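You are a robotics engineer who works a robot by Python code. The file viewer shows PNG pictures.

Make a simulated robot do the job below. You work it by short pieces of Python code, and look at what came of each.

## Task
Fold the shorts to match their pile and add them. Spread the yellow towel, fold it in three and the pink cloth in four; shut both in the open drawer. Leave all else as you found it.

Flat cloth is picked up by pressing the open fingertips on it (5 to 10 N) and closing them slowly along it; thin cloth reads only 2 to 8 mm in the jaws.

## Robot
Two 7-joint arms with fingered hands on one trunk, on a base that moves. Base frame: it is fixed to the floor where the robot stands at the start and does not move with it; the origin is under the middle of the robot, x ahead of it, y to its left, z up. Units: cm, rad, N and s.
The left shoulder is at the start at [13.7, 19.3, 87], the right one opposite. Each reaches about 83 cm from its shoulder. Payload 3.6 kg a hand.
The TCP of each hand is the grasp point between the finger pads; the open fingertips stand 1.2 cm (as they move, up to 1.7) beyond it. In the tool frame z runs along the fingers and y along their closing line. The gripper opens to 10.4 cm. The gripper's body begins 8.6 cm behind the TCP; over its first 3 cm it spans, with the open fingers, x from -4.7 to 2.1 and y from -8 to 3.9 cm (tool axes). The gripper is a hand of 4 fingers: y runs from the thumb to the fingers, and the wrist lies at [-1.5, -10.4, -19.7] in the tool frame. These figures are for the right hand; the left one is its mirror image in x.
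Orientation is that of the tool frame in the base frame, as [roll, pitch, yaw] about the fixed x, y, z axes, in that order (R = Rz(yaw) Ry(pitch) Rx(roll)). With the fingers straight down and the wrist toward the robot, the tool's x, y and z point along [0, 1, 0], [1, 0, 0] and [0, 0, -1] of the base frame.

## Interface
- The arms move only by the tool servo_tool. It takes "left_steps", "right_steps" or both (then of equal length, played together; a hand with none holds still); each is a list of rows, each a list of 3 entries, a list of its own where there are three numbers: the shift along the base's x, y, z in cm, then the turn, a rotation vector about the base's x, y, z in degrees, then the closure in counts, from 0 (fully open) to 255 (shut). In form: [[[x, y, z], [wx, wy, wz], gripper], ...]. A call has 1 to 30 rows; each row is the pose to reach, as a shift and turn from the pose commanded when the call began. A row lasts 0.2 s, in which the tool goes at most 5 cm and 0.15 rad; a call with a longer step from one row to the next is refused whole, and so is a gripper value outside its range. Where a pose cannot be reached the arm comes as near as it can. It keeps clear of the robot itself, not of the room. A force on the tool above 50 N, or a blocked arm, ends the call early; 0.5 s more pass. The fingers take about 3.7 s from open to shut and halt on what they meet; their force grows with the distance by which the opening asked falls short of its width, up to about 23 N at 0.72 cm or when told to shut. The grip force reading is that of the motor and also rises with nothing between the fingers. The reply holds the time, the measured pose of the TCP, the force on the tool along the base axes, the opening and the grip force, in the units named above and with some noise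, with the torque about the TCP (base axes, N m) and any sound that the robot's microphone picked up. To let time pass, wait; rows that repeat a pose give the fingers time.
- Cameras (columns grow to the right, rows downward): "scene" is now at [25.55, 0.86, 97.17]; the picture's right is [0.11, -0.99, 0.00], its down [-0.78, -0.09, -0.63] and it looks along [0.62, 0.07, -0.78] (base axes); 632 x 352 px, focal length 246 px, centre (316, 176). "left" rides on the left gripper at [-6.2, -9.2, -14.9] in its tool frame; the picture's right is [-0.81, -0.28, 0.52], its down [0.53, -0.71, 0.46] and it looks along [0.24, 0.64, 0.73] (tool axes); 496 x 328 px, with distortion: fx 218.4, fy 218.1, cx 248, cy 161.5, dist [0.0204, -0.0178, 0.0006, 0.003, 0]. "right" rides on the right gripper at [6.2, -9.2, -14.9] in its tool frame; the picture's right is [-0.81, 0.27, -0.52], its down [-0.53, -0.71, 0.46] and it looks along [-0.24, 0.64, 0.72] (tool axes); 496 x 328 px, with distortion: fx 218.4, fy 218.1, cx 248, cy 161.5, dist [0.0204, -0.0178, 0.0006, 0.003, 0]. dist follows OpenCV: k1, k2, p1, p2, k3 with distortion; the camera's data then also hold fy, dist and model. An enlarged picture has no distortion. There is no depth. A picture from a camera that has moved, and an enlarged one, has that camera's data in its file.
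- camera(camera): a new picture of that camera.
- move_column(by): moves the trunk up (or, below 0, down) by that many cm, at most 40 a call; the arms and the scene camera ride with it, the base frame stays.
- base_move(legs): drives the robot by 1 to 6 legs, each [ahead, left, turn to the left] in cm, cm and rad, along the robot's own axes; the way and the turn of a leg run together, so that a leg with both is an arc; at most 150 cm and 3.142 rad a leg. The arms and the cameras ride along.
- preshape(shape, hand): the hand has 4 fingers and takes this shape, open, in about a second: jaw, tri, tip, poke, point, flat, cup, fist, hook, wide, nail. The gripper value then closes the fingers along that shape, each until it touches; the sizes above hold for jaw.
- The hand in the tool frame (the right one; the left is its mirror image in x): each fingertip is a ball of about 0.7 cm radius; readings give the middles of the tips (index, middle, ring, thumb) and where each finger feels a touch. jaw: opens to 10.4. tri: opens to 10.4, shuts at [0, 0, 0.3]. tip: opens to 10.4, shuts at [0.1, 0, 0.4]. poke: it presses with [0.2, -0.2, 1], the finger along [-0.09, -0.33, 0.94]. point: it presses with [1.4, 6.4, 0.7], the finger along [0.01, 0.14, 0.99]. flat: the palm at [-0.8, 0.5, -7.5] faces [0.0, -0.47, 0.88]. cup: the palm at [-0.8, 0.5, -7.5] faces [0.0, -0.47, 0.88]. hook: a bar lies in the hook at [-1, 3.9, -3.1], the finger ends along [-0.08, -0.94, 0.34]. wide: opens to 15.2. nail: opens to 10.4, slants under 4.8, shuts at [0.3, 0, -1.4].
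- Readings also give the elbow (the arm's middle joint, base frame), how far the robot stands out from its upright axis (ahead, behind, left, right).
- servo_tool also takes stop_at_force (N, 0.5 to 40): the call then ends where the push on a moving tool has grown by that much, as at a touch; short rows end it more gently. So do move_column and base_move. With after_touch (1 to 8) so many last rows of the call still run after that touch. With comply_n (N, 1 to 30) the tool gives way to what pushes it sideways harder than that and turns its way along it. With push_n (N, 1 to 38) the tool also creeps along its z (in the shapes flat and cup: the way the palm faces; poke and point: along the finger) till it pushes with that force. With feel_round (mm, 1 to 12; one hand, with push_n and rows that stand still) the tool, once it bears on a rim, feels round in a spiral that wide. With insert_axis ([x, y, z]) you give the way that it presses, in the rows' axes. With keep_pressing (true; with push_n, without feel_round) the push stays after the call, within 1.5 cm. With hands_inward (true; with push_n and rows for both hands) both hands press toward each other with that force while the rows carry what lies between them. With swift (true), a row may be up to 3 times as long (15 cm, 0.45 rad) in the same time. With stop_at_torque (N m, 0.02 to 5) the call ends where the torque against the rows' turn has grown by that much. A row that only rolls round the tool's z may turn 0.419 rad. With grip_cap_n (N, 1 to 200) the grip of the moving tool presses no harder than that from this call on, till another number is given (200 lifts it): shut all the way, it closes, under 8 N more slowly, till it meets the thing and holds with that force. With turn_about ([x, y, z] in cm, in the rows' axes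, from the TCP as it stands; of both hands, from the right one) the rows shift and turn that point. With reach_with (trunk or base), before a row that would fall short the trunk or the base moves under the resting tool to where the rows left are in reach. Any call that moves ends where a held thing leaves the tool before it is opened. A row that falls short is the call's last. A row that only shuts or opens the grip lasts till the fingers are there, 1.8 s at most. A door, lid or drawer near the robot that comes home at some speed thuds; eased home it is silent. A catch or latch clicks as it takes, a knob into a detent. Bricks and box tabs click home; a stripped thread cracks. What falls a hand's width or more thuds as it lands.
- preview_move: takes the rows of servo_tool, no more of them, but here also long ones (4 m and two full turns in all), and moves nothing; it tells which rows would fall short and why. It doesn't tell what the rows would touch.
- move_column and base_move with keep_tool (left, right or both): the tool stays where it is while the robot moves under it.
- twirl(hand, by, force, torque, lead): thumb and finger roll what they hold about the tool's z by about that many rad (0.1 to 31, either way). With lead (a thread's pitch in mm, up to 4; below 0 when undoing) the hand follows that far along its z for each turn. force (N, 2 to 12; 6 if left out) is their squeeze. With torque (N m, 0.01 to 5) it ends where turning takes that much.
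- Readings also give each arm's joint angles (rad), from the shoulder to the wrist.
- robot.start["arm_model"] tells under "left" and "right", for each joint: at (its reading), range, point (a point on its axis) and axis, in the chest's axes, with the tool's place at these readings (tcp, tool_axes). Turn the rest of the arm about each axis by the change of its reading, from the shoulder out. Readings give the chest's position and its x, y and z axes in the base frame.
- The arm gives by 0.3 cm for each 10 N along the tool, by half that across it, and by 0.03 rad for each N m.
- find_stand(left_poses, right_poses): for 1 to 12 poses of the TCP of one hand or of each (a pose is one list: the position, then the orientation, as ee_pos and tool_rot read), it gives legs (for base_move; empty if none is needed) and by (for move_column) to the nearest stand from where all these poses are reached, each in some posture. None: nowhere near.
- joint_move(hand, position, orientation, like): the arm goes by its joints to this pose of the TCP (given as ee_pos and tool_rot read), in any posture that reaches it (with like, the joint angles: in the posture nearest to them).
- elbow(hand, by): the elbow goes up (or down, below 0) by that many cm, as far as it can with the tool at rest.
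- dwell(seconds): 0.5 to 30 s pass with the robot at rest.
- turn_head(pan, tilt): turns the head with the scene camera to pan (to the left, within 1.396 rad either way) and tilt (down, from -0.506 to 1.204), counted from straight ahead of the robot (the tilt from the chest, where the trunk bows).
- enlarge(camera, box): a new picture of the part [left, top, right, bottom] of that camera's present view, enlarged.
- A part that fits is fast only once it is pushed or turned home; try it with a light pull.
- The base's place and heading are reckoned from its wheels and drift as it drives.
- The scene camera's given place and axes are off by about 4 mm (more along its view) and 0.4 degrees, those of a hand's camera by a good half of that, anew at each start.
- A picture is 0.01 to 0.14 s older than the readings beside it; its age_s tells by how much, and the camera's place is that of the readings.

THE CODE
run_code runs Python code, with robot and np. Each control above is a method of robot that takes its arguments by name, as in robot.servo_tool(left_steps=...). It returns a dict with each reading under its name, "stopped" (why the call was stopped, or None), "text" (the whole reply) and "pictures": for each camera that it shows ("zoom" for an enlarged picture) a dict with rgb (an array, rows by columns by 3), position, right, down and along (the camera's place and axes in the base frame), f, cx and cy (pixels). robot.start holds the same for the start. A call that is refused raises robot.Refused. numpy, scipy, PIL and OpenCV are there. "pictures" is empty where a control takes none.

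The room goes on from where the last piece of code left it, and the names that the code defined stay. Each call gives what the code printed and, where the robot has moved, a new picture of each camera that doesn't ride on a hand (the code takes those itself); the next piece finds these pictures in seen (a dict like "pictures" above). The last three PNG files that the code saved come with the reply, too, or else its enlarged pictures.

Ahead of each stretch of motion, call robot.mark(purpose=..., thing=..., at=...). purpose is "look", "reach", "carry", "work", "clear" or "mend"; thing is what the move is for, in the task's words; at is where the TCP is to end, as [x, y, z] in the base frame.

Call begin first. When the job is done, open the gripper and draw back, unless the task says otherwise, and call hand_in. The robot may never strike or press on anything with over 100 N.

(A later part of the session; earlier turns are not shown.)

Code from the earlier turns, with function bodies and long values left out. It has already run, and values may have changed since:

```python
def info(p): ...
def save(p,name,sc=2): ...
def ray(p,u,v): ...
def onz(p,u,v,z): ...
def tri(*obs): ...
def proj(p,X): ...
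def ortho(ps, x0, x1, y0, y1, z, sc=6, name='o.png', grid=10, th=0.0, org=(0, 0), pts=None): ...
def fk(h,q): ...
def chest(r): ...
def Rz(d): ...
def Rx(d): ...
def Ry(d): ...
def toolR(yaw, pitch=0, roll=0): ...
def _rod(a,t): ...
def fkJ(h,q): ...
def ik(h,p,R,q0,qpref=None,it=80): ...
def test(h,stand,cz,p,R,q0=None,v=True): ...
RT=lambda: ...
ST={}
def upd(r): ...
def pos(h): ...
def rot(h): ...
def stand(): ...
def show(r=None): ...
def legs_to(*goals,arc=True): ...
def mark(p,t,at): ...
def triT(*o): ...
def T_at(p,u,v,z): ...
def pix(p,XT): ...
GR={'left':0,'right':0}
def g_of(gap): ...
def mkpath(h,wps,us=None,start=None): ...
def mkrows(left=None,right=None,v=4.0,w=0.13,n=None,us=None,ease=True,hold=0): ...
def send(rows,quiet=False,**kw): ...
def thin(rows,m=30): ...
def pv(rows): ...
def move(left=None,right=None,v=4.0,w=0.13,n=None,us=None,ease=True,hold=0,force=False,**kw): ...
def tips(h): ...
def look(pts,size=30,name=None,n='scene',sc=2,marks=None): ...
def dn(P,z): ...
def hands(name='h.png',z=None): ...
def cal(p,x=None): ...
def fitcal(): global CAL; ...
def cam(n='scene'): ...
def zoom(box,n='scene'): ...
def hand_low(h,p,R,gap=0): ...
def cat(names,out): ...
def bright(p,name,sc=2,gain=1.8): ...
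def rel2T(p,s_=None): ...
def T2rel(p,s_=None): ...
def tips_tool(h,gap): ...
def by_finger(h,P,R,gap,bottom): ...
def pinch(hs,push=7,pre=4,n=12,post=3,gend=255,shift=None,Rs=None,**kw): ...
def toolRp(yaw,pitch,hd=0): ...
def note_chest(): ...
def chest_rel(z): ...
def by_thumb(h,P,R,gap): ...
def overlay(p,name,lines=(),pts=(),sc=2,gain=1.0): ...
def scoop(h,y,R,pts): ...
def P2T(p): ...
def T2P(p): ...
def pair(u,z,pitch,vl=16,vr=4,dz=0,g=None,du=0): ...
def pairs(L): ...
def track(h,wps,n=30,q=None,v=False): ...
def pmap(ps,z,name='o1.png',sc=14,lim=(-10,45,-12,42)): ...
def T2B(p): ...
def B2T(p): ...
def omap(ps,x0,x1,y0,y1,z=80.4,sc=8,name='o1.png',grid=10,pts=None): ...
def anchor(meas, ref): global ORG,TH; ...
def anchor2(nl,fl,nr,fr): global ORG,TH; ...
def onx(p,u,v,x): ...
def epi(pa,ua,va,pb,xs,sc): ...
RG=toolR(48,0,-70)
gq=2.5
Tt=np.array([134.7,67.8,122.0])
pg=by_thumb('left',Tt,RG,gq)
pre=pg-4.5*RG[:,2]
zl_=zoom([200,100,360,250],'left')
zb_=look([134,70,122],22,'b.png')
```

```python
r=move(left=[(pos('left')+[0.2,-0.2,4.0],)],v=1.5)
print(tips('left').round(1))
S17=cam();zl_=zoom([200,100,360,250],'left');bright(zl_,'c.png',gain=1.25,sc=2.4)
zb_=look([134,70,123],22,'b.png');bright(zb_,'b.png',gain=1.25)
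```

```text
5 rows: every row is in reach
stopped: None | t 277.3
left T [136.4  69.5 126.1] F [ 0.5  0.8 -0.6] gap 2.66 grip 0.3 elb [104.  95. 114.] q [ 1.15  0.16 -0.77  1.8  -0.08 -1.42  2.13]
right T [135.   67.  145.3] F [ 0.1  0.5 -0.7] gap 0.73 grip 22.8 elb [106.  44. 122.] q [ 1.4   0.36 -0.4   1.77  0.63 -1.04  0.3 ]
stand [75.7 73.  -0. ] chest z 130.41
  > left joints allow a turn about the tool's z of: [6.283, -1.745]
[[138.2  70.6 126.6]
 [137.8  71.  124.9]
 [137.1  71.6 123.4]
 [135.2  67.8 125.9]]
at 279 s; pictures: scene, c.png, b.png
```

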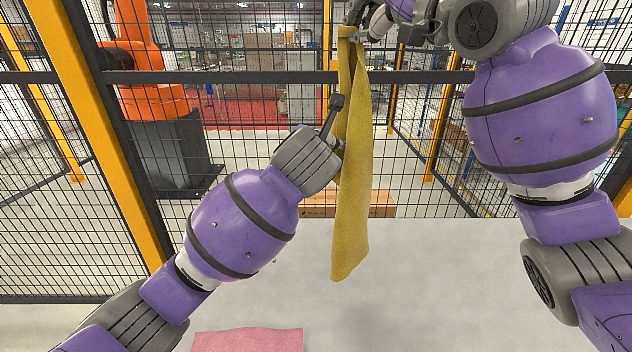

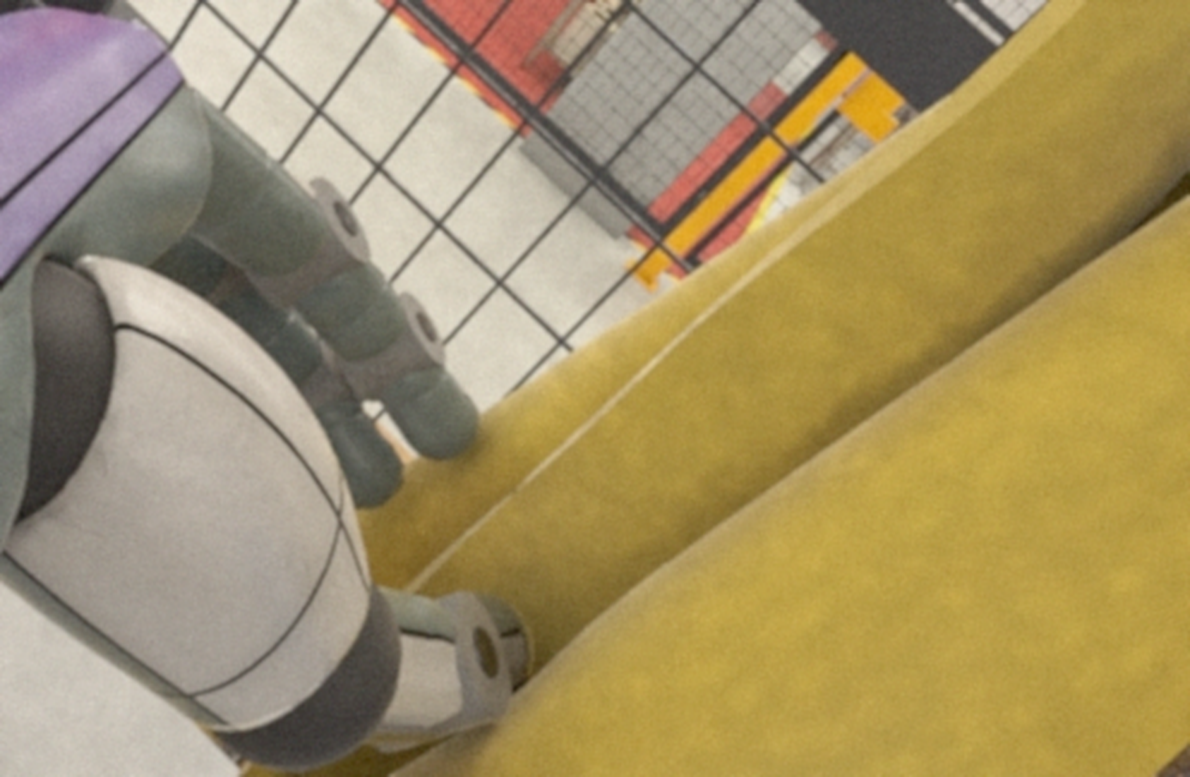

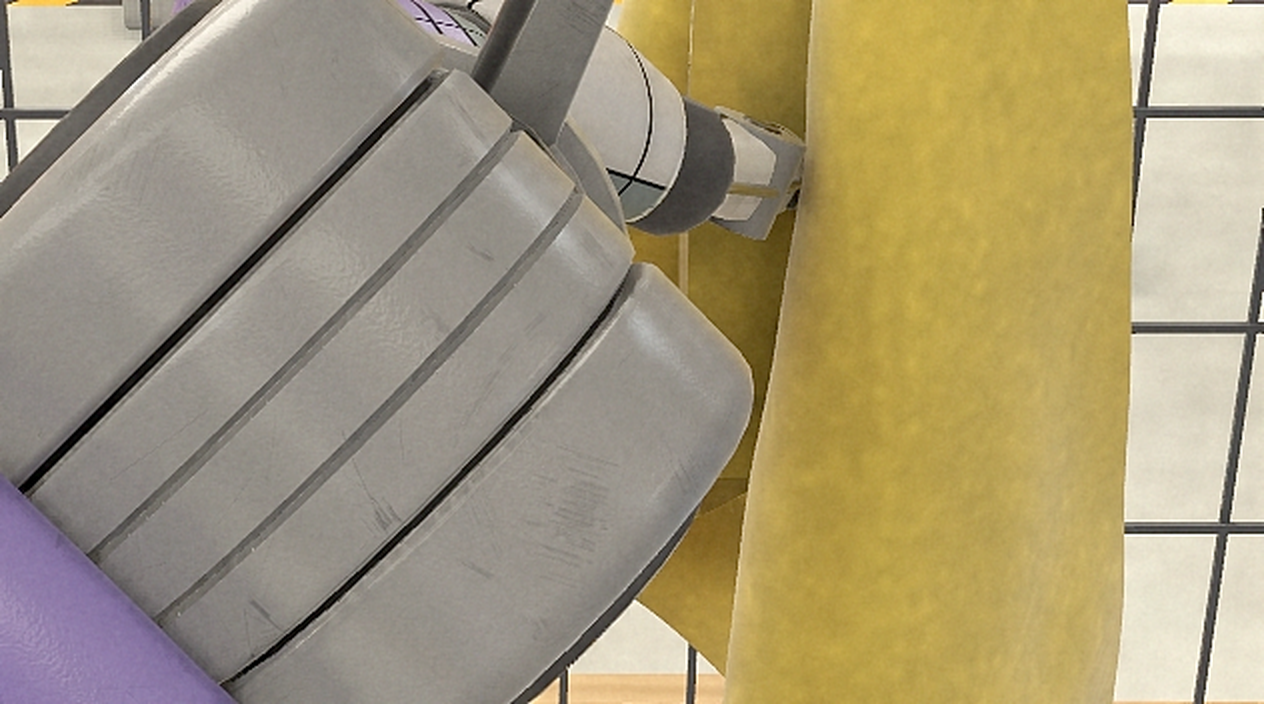

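```python
mark('work','yellow towel',by_thumb('left',(135.3,68.0,122.3),RG,0.3))
rows=mkrows(left=[(by_thumb('left',(135.2,67.9,122.3),RG,2.0),None,g_of(2.0)),(by_thumb('left',(135.3,68.0,122.3),RG,0.3),None,255)],us=[.5,1],n=9,ease=False,hold=4)
r=send(rows)
S17=cam();zl_=zoom([200,100,360,250],'left');bright(zl_,'c.png',gain=1.25,sc=2.4)
zb_=look([134,70,123],22,'b.png');bright(zb_,'b.png',gain=1.25)
```

```text
stopped: None | t 282.4
left T [135.8  68.8 122.4] F [ 0.5  0.8 -0.3] gap 0.38 grip 22.8 elb [102.  95. 112.] q [ 1.06  0.16 -0.8   1.81 -0.16 -1.37  2.16]
right T [135.   67.  145.3] F [ 0.3  0.6 -0.8] gap 0.73 grip 23.3 elb [106.  44. 122.] q [ 1.4   0.36 -0.4   1.77  0.63 -1.04  0.3 ]
stand [75.7 73.  -0. ] chest z 130.41
  > left_mean force: [0.16, 0.91, 0.17]
  > right_mean force: [-0.06, 0.63, -1.11]
  > left joints allow a turn about the tool's z of: [6.283, -1.92]
at 285 s; pictures: scene, c.png, b.png
```

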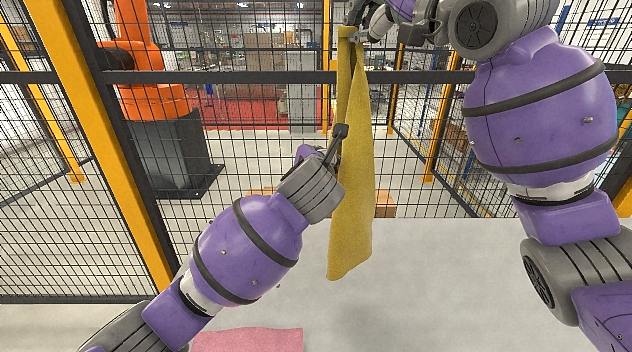

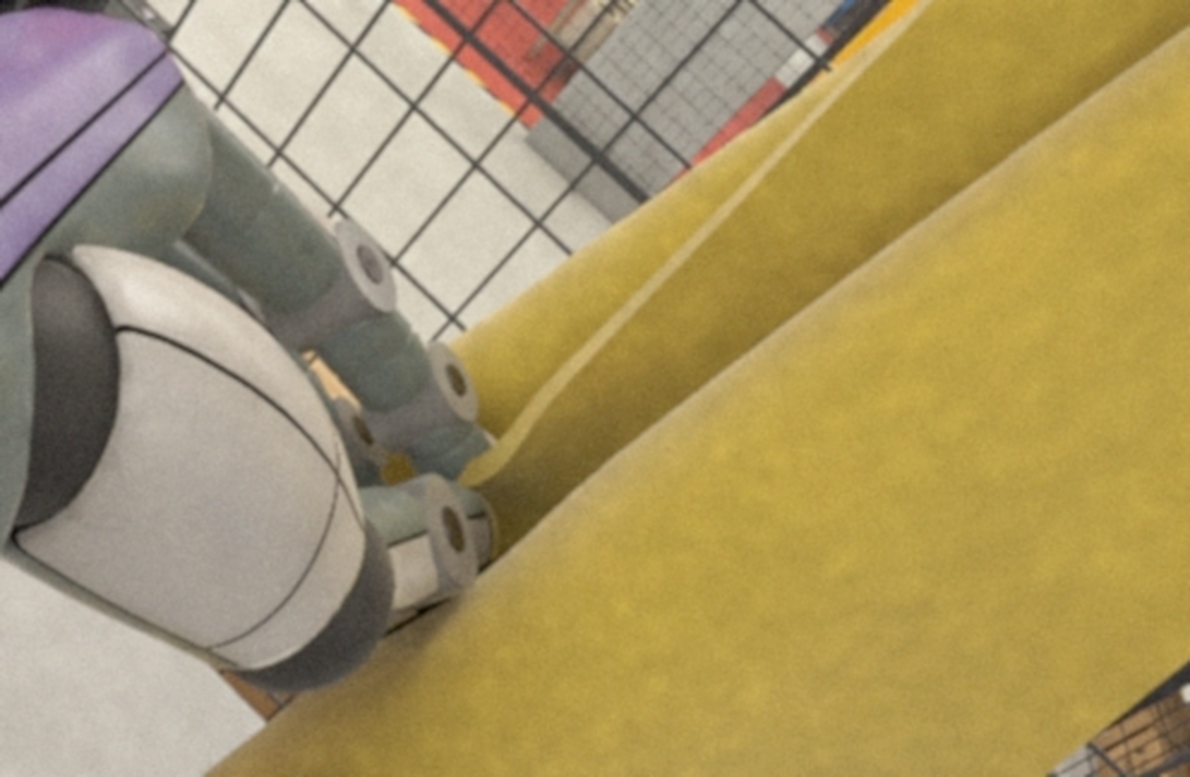

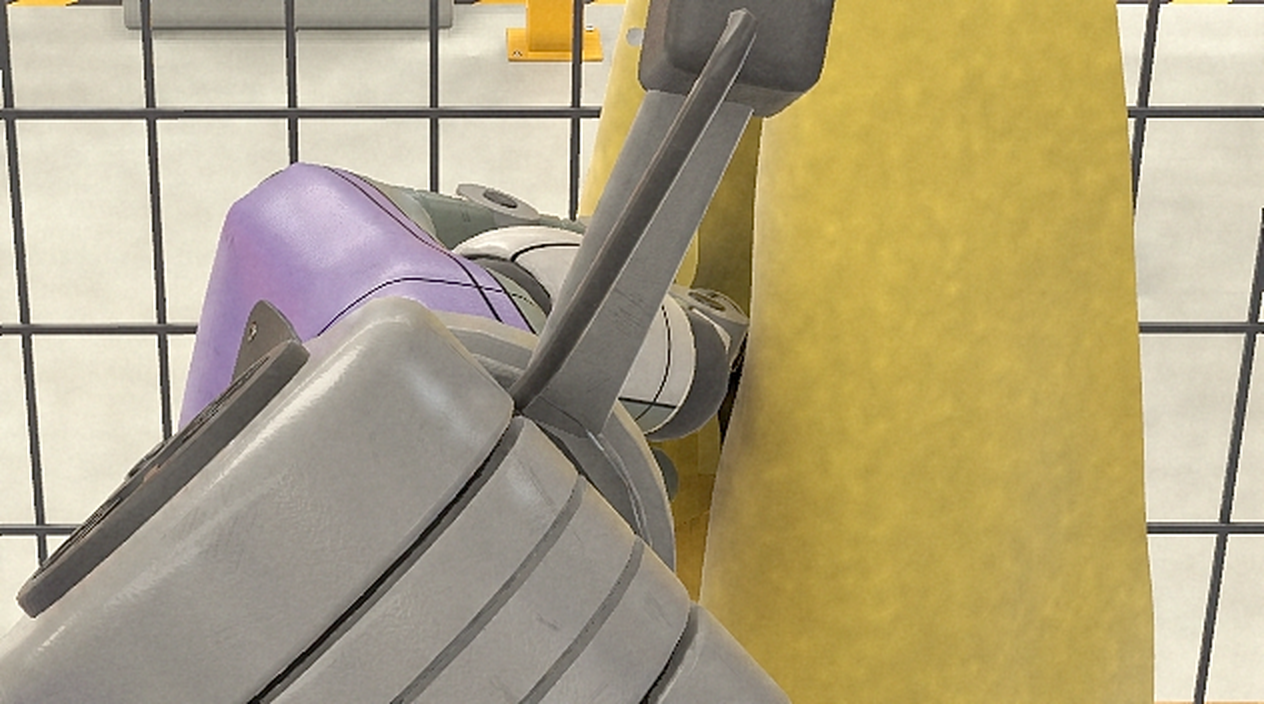

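```python
import inspect
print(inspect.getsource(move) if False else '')
print(pos('left'),pos('right'),stand())
print(ST.keys() if hasattr(ST,'keys') else ST)
print(GR)
p=cam('s.png')
L,R=hands()
```

```text
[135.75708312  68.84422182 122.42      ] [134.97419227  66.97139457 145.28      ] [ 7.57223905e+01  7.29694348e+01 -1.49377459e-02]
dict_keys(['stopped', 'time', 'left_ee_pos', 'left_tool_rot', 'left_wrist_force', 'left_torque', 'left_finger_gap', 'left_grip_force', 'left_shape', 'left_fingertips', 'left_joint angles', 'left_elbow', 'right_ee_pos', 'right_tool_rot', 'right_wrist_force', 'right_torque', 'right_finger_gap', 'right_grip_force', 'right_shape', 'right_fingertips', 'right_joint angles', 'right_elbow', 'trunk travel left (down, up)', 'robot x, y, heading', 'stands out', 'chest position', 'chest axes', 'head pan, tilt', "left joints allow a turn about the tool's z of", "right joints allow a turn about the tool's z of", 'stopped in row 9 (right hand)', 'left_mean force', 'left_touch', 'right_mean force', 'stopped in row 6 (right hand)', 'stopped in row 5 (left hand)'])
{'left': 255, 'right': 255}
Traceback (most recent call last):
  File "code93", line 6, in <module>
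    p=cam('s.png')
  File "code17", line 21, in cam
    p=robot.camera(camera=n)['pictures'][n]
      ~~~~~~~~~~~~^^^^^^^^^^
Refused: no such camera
at 285 s; pictures: none, as the robot has not moved
```

```python
p=cam('scene'); save(p,'s.png') if False else None
bright(p,'s.png')
L,R=hands()
```

```text
at 285 s; pictures: s.png, h.png
```

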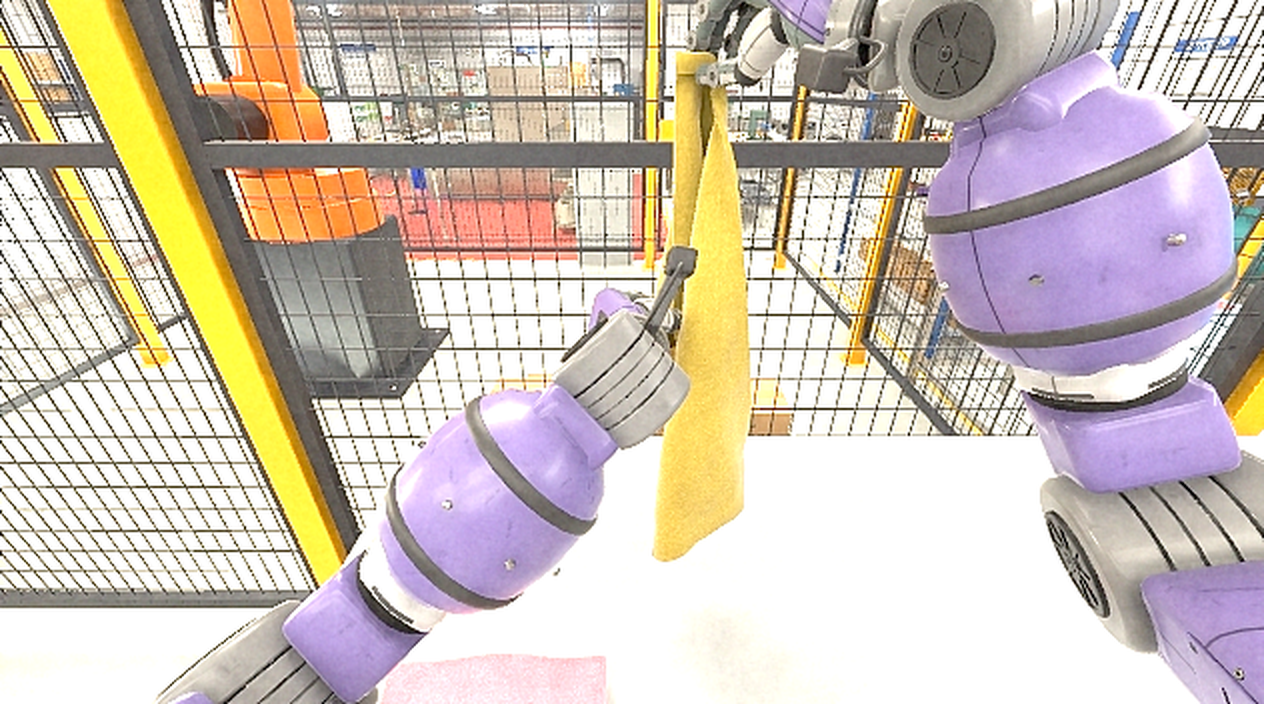

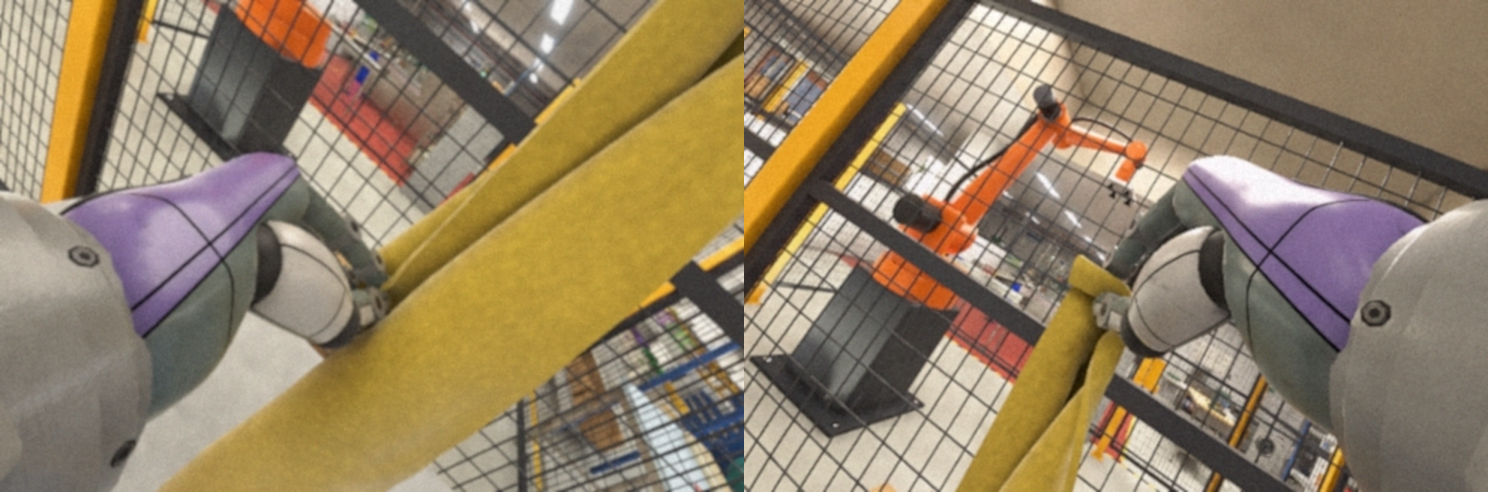

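```python
from scipy.spatial.transform import Rotation as Rot, Slerp
l0,r0=pos('left'),pos('right'); Rl0,Rr0=rot('left'),rot('right')
m0=(l0+r0)/2; m1=np.array([140,69,136.])
d0=l0-r0; a0=np.arctan2(d0[1],-d0[2]); print(np.linalg.norm(d0),np.degrees(a0))
Rl1=toolR(-20,55); Rr1=toolR(20,55)
sl=Slerp([0,1],Rot.from_matrix([Rl0,Rl1])); sr=Slerp([0,1],Rot.from_matrix([Rr0,Rr1]))
WL=[];WR=[]
for u in np.linspace(0,1,7)[1:]:
    a=a0+(np.pi/2-a0)*u; m=m0+(m1-m0)*u; dd=np.array([d0[0]*(1-u),23*np.sin(a),-23*np.cos(a)])
    WL.append((m+dd/2,sl(u).as_matrix(),255)); WR.append((m-dd/2,sr(u).as_matrix(),255))
    print(WL[-1][0].round(1),WR[-1][0].round(1))
rows=mkrows(left=WL,right=WR,n=20)
print(pv(rows))
print(ST['left_wrist_force'],ST['right_wrist_force'],ST['stands out'])
```

```text
22.949945533704433 4.68355149813153
[136.5  71.8 123.3] [135.8  64.4 145.1]
[137.2  74.6 124.9] [136.6  62.  144.2]
[137.9  76.9 127.1] [137.5  60.  142.7]
[138.6  78.7 129.8] [138.3  58.5 140.8]
[139.3  80.  132.8] [139.2  57.7 138.5]
[140.   80.5 136. ] [140.   57.5 136. ]
20 rows: every row is in reach
True
[0.2, 0.9, -0.3] [0.1, 0.7, -0.8] [62.0, 26.0, 29.0, 36.0]
at 285 s; pictures: scene
```

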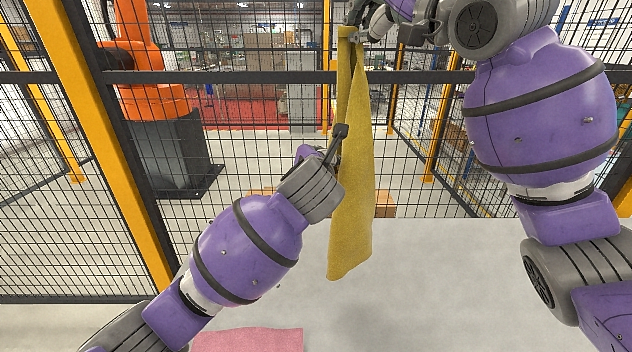

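```python
mark('work','yellow towel',WL[-1][0])
r=send(rows)
p=cam('scene'); save(p,'s.png')
L,R=hands()
```

```text
stopped: None | t 289.3
left T [140.   80.5 136. ] F [ 0.3  0.1 -0.2] gap 0.1 grip 23.4 elb [103. 110. 128.] q [ 1.63  0.71 -1.12  1.72  0.36 -0.71  1.03]
right T [140.   57.6 136. ] F [0.1 1.1 0.2] gap 0.73 grip 22.4 elb [102.  40. 118.] q [ 1.19  0.49 -0.34  1.71  0.63 -0.87  0.2 ]
stand [75.7 73.  -0. ] chest z 130.44
  > left joints allow a turn about the tool's z of: [0.524, -2.967]
  > right joints allow a turn about the tool's z of: [3.491, -2.967]
at 292 s; pictures: scene, s.png, h.png
```

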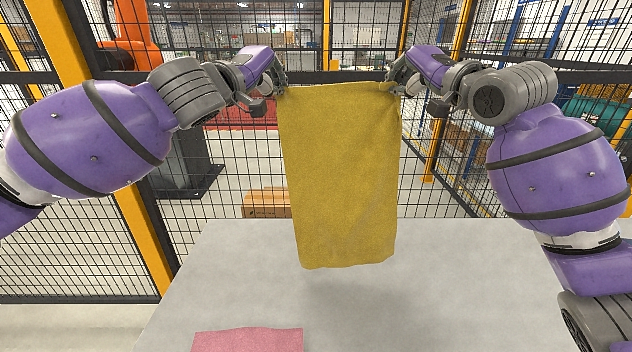

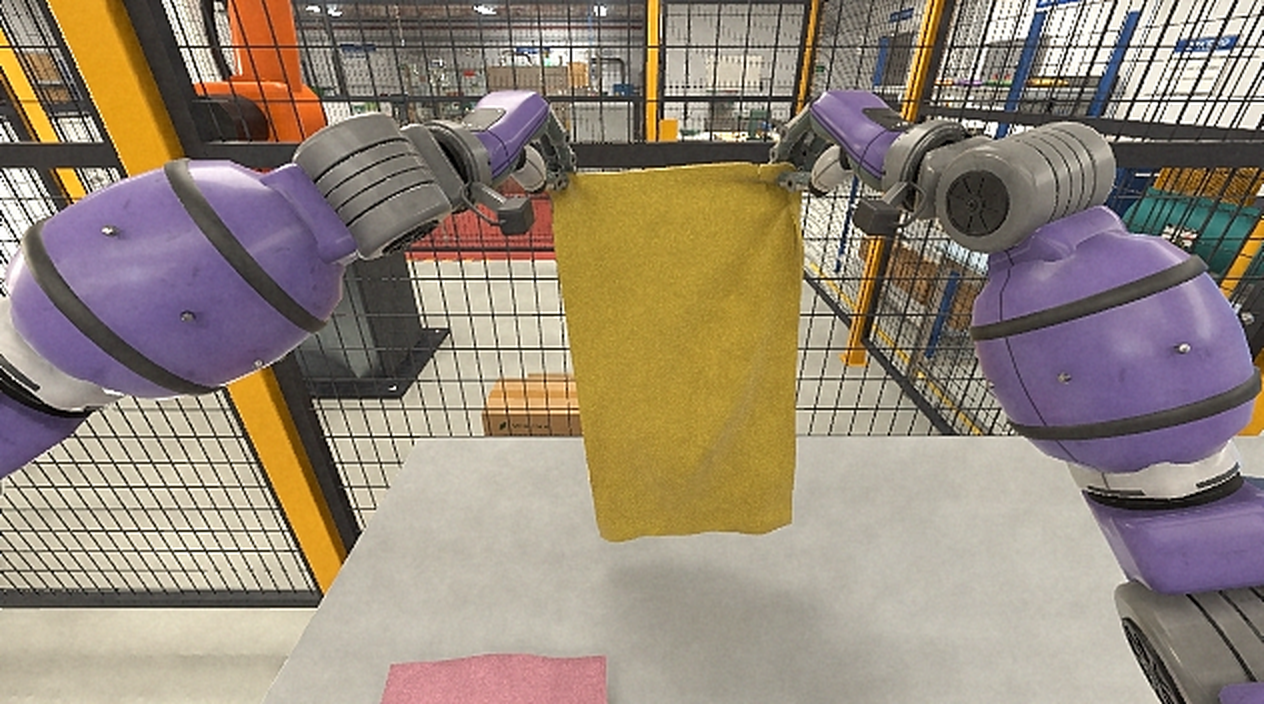

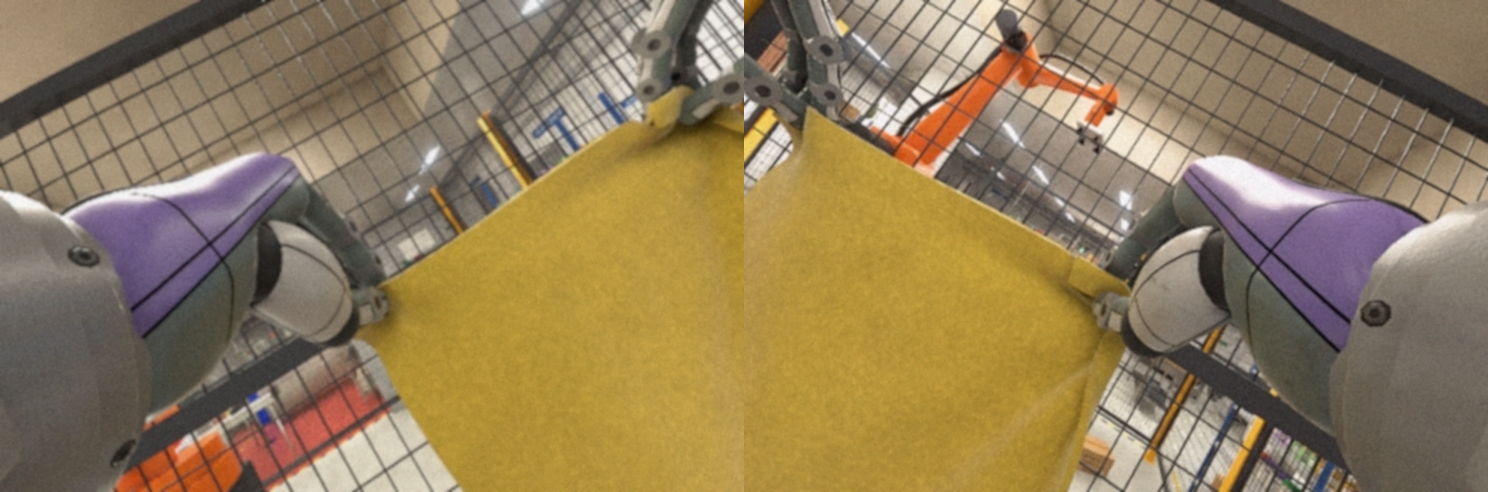

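```python
print(pos('left'),pos('right'),stand(),ST['time'])
z1=zoom([355,55,425,125]); save(z1,'z1.png',sc=1)
z2=zoom([180,150,300,250],'right'); save(z2,'z2.png',sc=1)
z3=zoom([400,20,496,110],'left'); save(z3,'z3.png',sc=1)
p=cam('scene')
import inspect
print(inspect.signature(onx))
for u,v in [(603,541),(792,523),(553,200),(802,200),(575,175),(765,163)]:
    print(onx(p,u/2,v/2,141))
```

```text
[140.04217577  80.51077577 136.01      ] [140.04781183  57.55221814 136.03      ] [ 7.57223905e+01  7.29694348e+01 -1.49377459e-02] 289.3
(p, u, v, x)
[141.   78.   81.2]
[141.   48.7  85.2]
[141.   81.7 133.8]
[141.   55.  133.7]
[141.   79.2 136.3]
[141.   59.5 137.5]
at 293 s; pictures: z1.png, z2.png, z3.png
```

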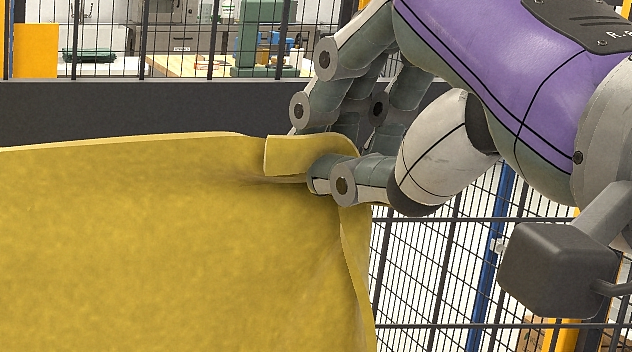

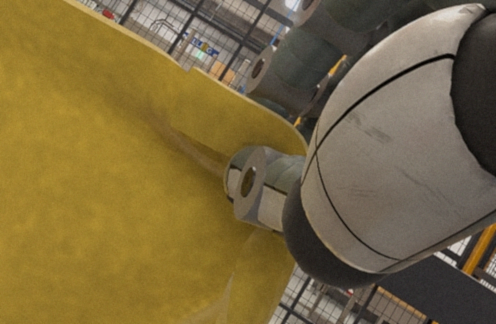

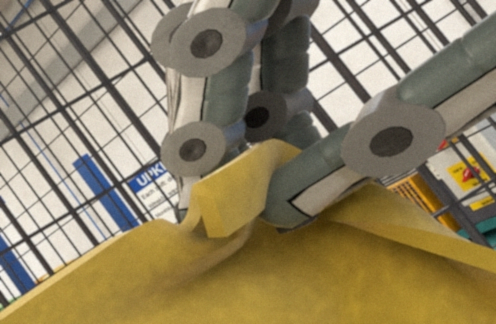

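```python
def both(c,z,x,dy=11.5,dxr=0,dzr=0,Rl=None,Rr=None):
    return (np.array([x,c+dy,z]),Rl,255),(np.array([x+dxr,c-dy,z+dzr]),Rr,255)
path=[(62,136.3,145,0,-0.7),(56,135.5,148,0,-1.3),(54.5,132,146,0,-1.5),(54,122,133,0.5,-1.2),(54,109,118,0.8,-1.0)]
WL=[];WR=[]
for c,z,x,dxr,dzr in path:
    a,b=both(c,z,x,11.5,dxr,dzr,toolR(-20,55),toolR(20,55)); WL.append(a);WR.append(b)
rows=mkrows(left=WL,right=WR,n=28)
print(pv(rows))
for h,y,R in [('left',65.5,toolR(-20,55)),('right',42.5,toolR(20,55))]:
    q=ST[h+'_joint angles']
    test(h,(50,54,0),130.4,np.array([118,y,109]),R,q)
    test(h,(50,54,0),130.4,np.array([89.5,y,83]),R,q)
    test(h,(50,54,0),125,np.array([89.5,y,83]),R,q)
    test(h,(50,54,0),125,np.array([118,y,109]),R,q)
```

```text
28 rows: every row is in reach
True
left [118.  66. 109.] err 0.0 q [ 0.8   0.42 -0.53  1.44  0.26 -0.21  0.37] marg 0.82 j2 elb [ 21.  31. 108.] wr [ 48.  20. 112.]
left [90. 66. 83.] err 0.2 q [ 0.64  0.75 -1.68  1.53 -1.54 -1.15  2.44] marg 0.57 j7 elb [ 13.  38. 107.] wr [19. 20. 86.]
left [90. 66. 83.] err 0.2 q [ 0.64  0.9  -1.48  1.84 -1.56 -1.06  2.25] marg 0.67 j4 elb [ 11.  42. 104.] wr [19. 20. 86.]
left [118.  66. 109.] err 0.0 q [ 0.96  0.49 -0.5   1.67  0.25 -0.41  0.44] marg 0.84 j4 elb [ 23.  33. 103.] wr [ 48.  20. 112.]
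right [118.  42. 109.] err 0.0 q [ 0.8   0.42 -0.53  1.44  0.26 -0.21  0.37] marg 0.82 j2 elb [ 21. -31. 108.] wr [ 48. -20. 112.]
right [90. 42. 83.] err 0.1 q [-0.11  0.35 -0.38  1.53  0.29  0.48 -0.06] marg 0.76 j2 elb [ -4. -29. 101.] wr [ 19. -21.  86.]
right [90. 42. 83.] err 0.1 q [-0.12  0.36 -0.28  1.84  0.22  0.32 -0.03] marg 0.68 j4 elb [ -6. -29.  97.] wr [ 19. -21.  86.]
right [118.  42. 109.] err 0.0 q [ 0.96  0.49 -0.5   1.67  0.25 -0.41  0.44] marg 0.84 j4 elb [ 23. -33. 103.] wr [ 48. -20. 112.]
at 293 s; pictures: scene
```

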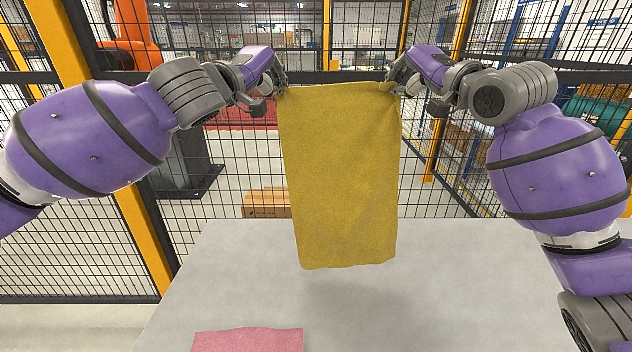

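```python
mark('work','yellow towel',WL[-1][0])
r=send(rows)
p=cam('scene'); save(p,'s.png')
L,R=hands()
```

```text
stopped: None | t 299.1
left T [118.   65.5 109. ] F [ 0.3  0.2 -0.3] gap 0.1 grip 23.1 elb [ 97. 103. 108.] q [ 0.89  0.46 -1.44  2.2  -0.76 -1.25  1.37]
right T [118.8  42.5 108. ] F [ 0.   1.9 -0.3] gap 0.73 grip 23.0 elb [ 72.  25. 119.] q [-0.46  1.16  0.2   2.1   1.32  0.27 -0.28]
stand [75.7 73.  -0. ] chest z 130.34
  > left joints allow a turn about the tool's z of: [2.443, -1.571]
  > right joints allow a turn about the tool's z of: [0.0, -4.363]
at 300 s; pictures: scene, s.png, h.png
```

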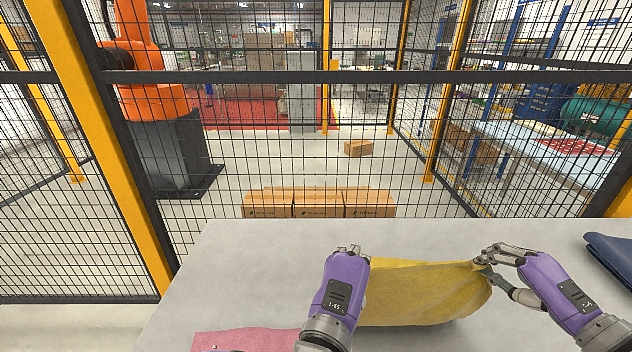

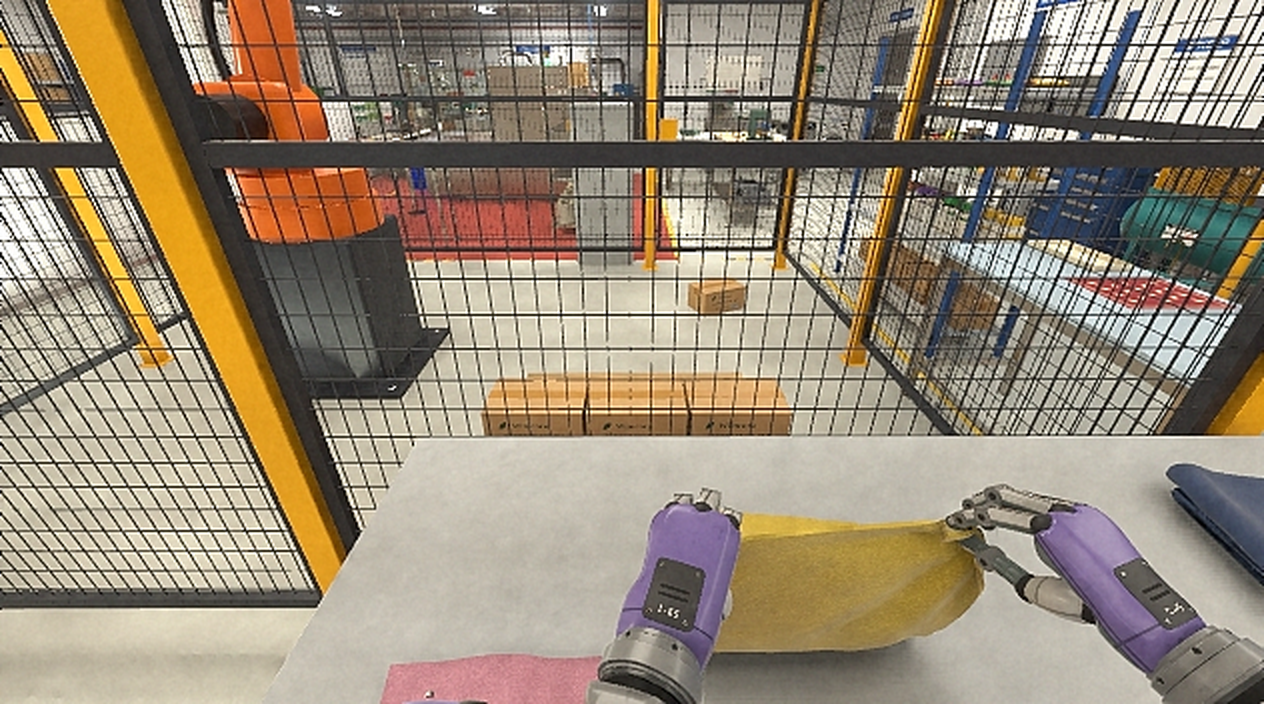

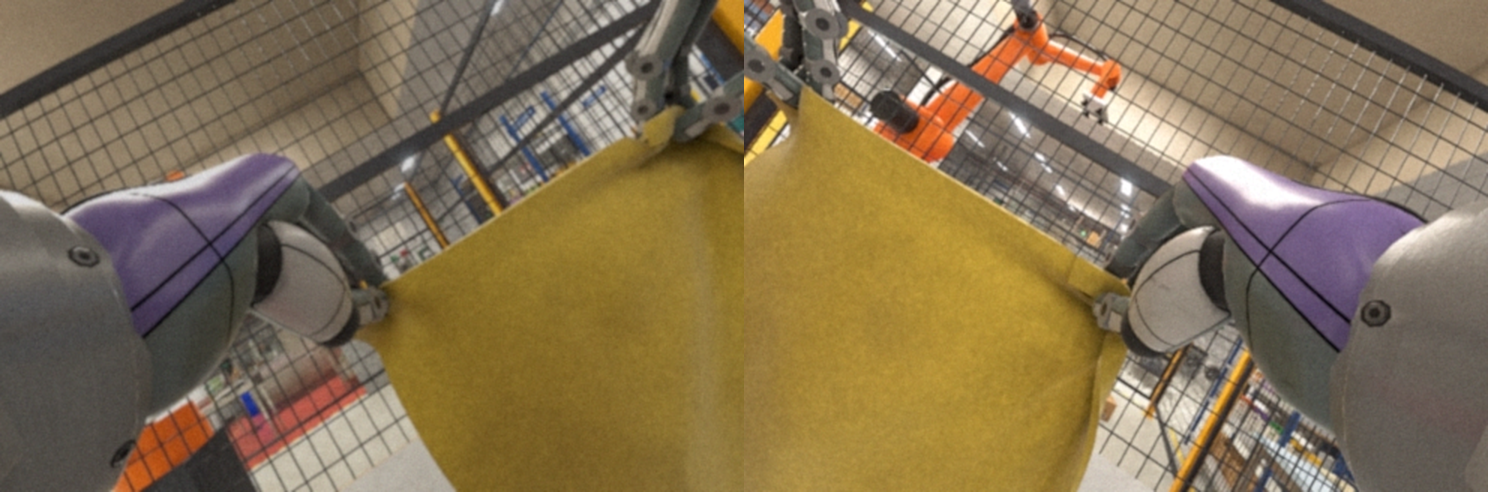

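```python
mark('work','yellow towel',pos('left'))
lg=legs_to((50.5,53,0)); print(lg)
r=robot.base_move(legs=lg,keep_tool='both'); upd(r); show(r)
r=robot.turn_head(pan=0,tilt=0.75); upd(r)
p=cam('scene'); save(p,'s.png')
```

```text
[[-25.22, -19.97, 0.0003]]
stopped: None | t 307.1
left T [118.7  65.4 109. ] F [ 0.3 -0.3 -0.5] gap 0.1 grip 23.4 elb [ 74.  89. 115.] q [ 1.07  0.67 -1.08  1.42 -0.82 -0.3   1.88]
right T [119.7  42.4 108.1] F [-0.2  1.4 -0.2] gap 0.73 grip 23.3 elb [ 71.  28. 105.] q [ 0.74  0.18 -0.25  1.35  0.79 -0.28 -0.47]
stand [51.  52.9 -0. ] chest z 130.4
at 309 s; pictures: scene, s.png
```

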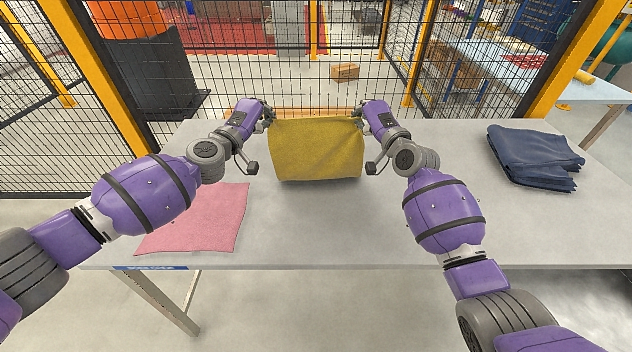

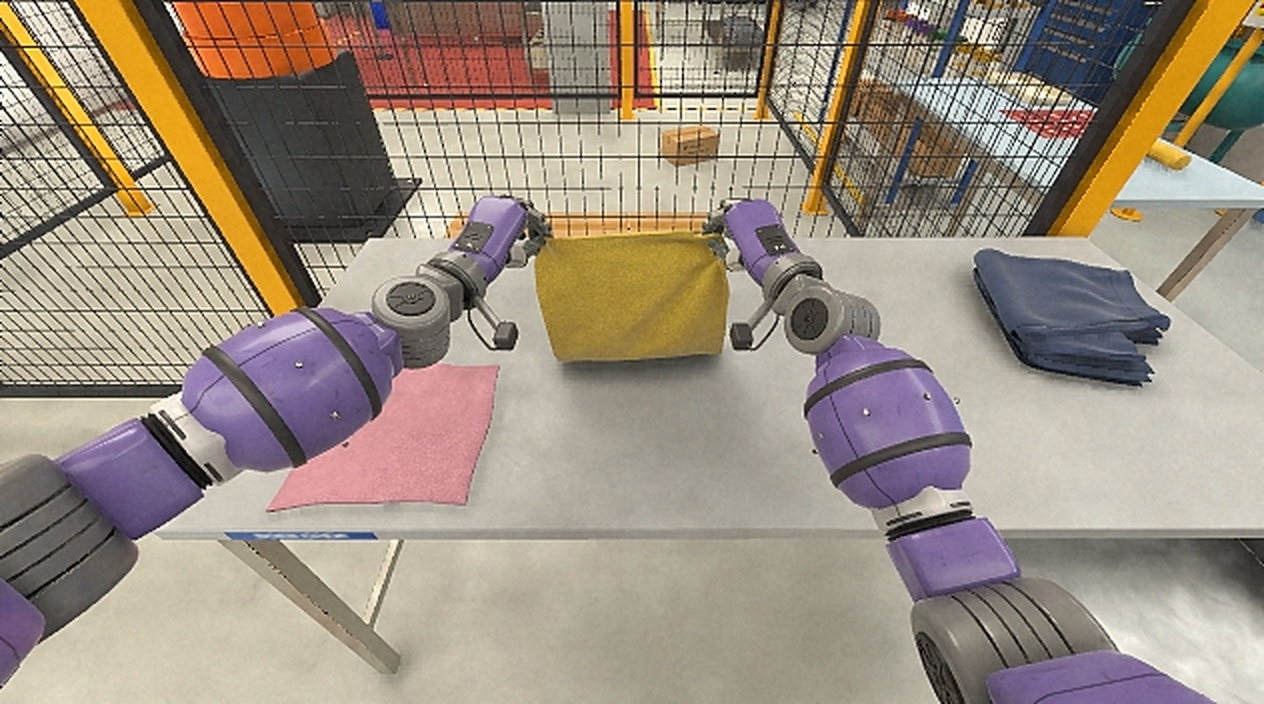

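```python
for u,v in [(143,530),(371,238),(1090,237),(400,529),(860,528),(1250,527),(268,511),(467,504),(500,366)]:
    print((u,v),T_at(p,u/2,v/2,80).round(1))
omap([p],80,175,-60,125,z=80,sc=6)
a=zoom([50,240,130,290]); save(a,'z1.png',sc=1)
```

```text
(143, 530) [ 93.2 119.   80. ]
(371, 238) [169.4 118.3  80. ]
(1090, 237) [169.7 -58.4  80. ]
(400, 529) [93.5 84.5 80. ]
(860, 528) [93.9 22.8 80. ]
(1250, 527) [ 94.2 -29.3  80. ]
(268, 511) [ 96.  103.7  80. ]
(467, 504) [97.2 76.4 80. ]
(500, 366) [124.6  77.3  80. ]
at 309 s; pictures: o1.png, z1.png
```

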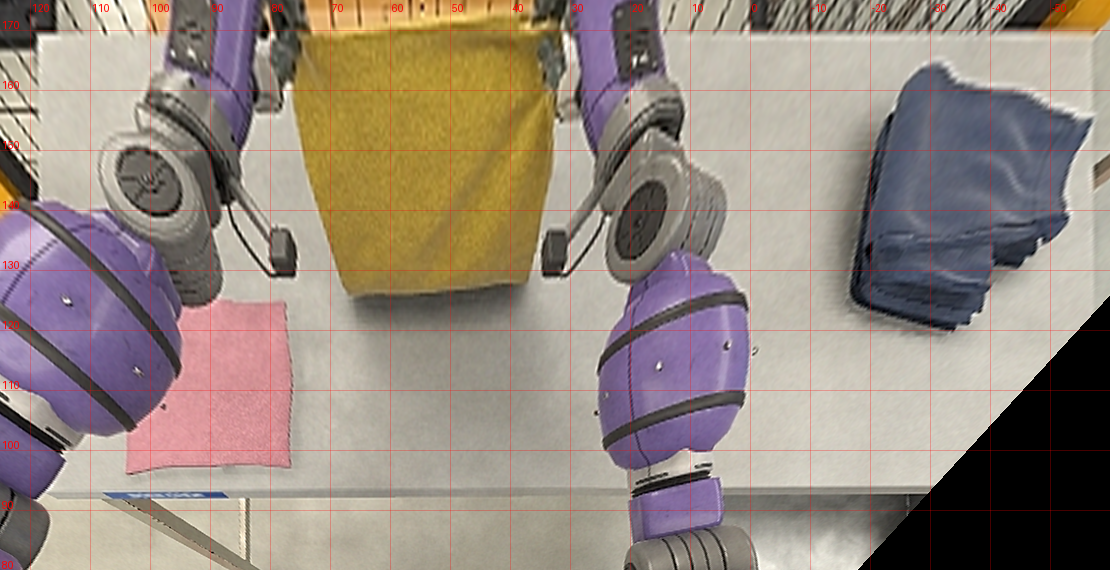

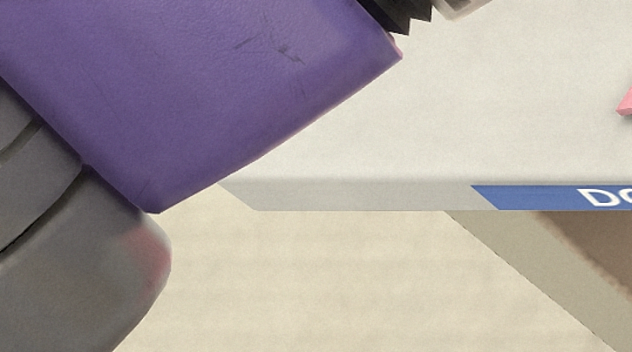

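```python
WL=[];WR=[]
for c,z,x,dxr,dzr in [(54,97,104,1.0,-0.6),(54,86.5,92,1.2,-0.2),(54,83.2,89.3,1.2,0)]:
    a,b=both(c,z,x,11.5,dxr,dzr,toolR(-20,55),toolR(20,55)); WL.append(a);WR.append(b)
mark('work','yellow towel',WL[-1][0])
r=move(left=WL,right=WR,n=20)
p=cam('scene'); save(p,'s.png')
omap([p],80,160,20,90,z=80.4,sc=10)
L,R=hands()
```

```text
20 rows: every row is in reach
stopped: None | t 312.9
left T [89.3 65.5 83.2] F [0.5 0.2 0. ] gap 0.1 grip 22.9 elb [ 56.  91. 106.] q [ 0.26  0.75 -1.15  1.54 -1.86 -0.89  2.52]
right T [90.5 42.5 83.2] F [0.6 1.3 0.1] gap 0.73 grip 23.1 elb [ 49.  21. 101.] q [-0.03  0.45 -0.59  1.52  0.71  0.55 -0.39]
stand [51.  52.9 -0. ] chest z 130.4
  > left joints allow a turn about the tool's z of: [4.363, -3.316]
  > right joints allow a turn about the tool's z of: [0.698, -2.443]
at 313 s; pictures: scene, s.png, o1.png, h.png
```

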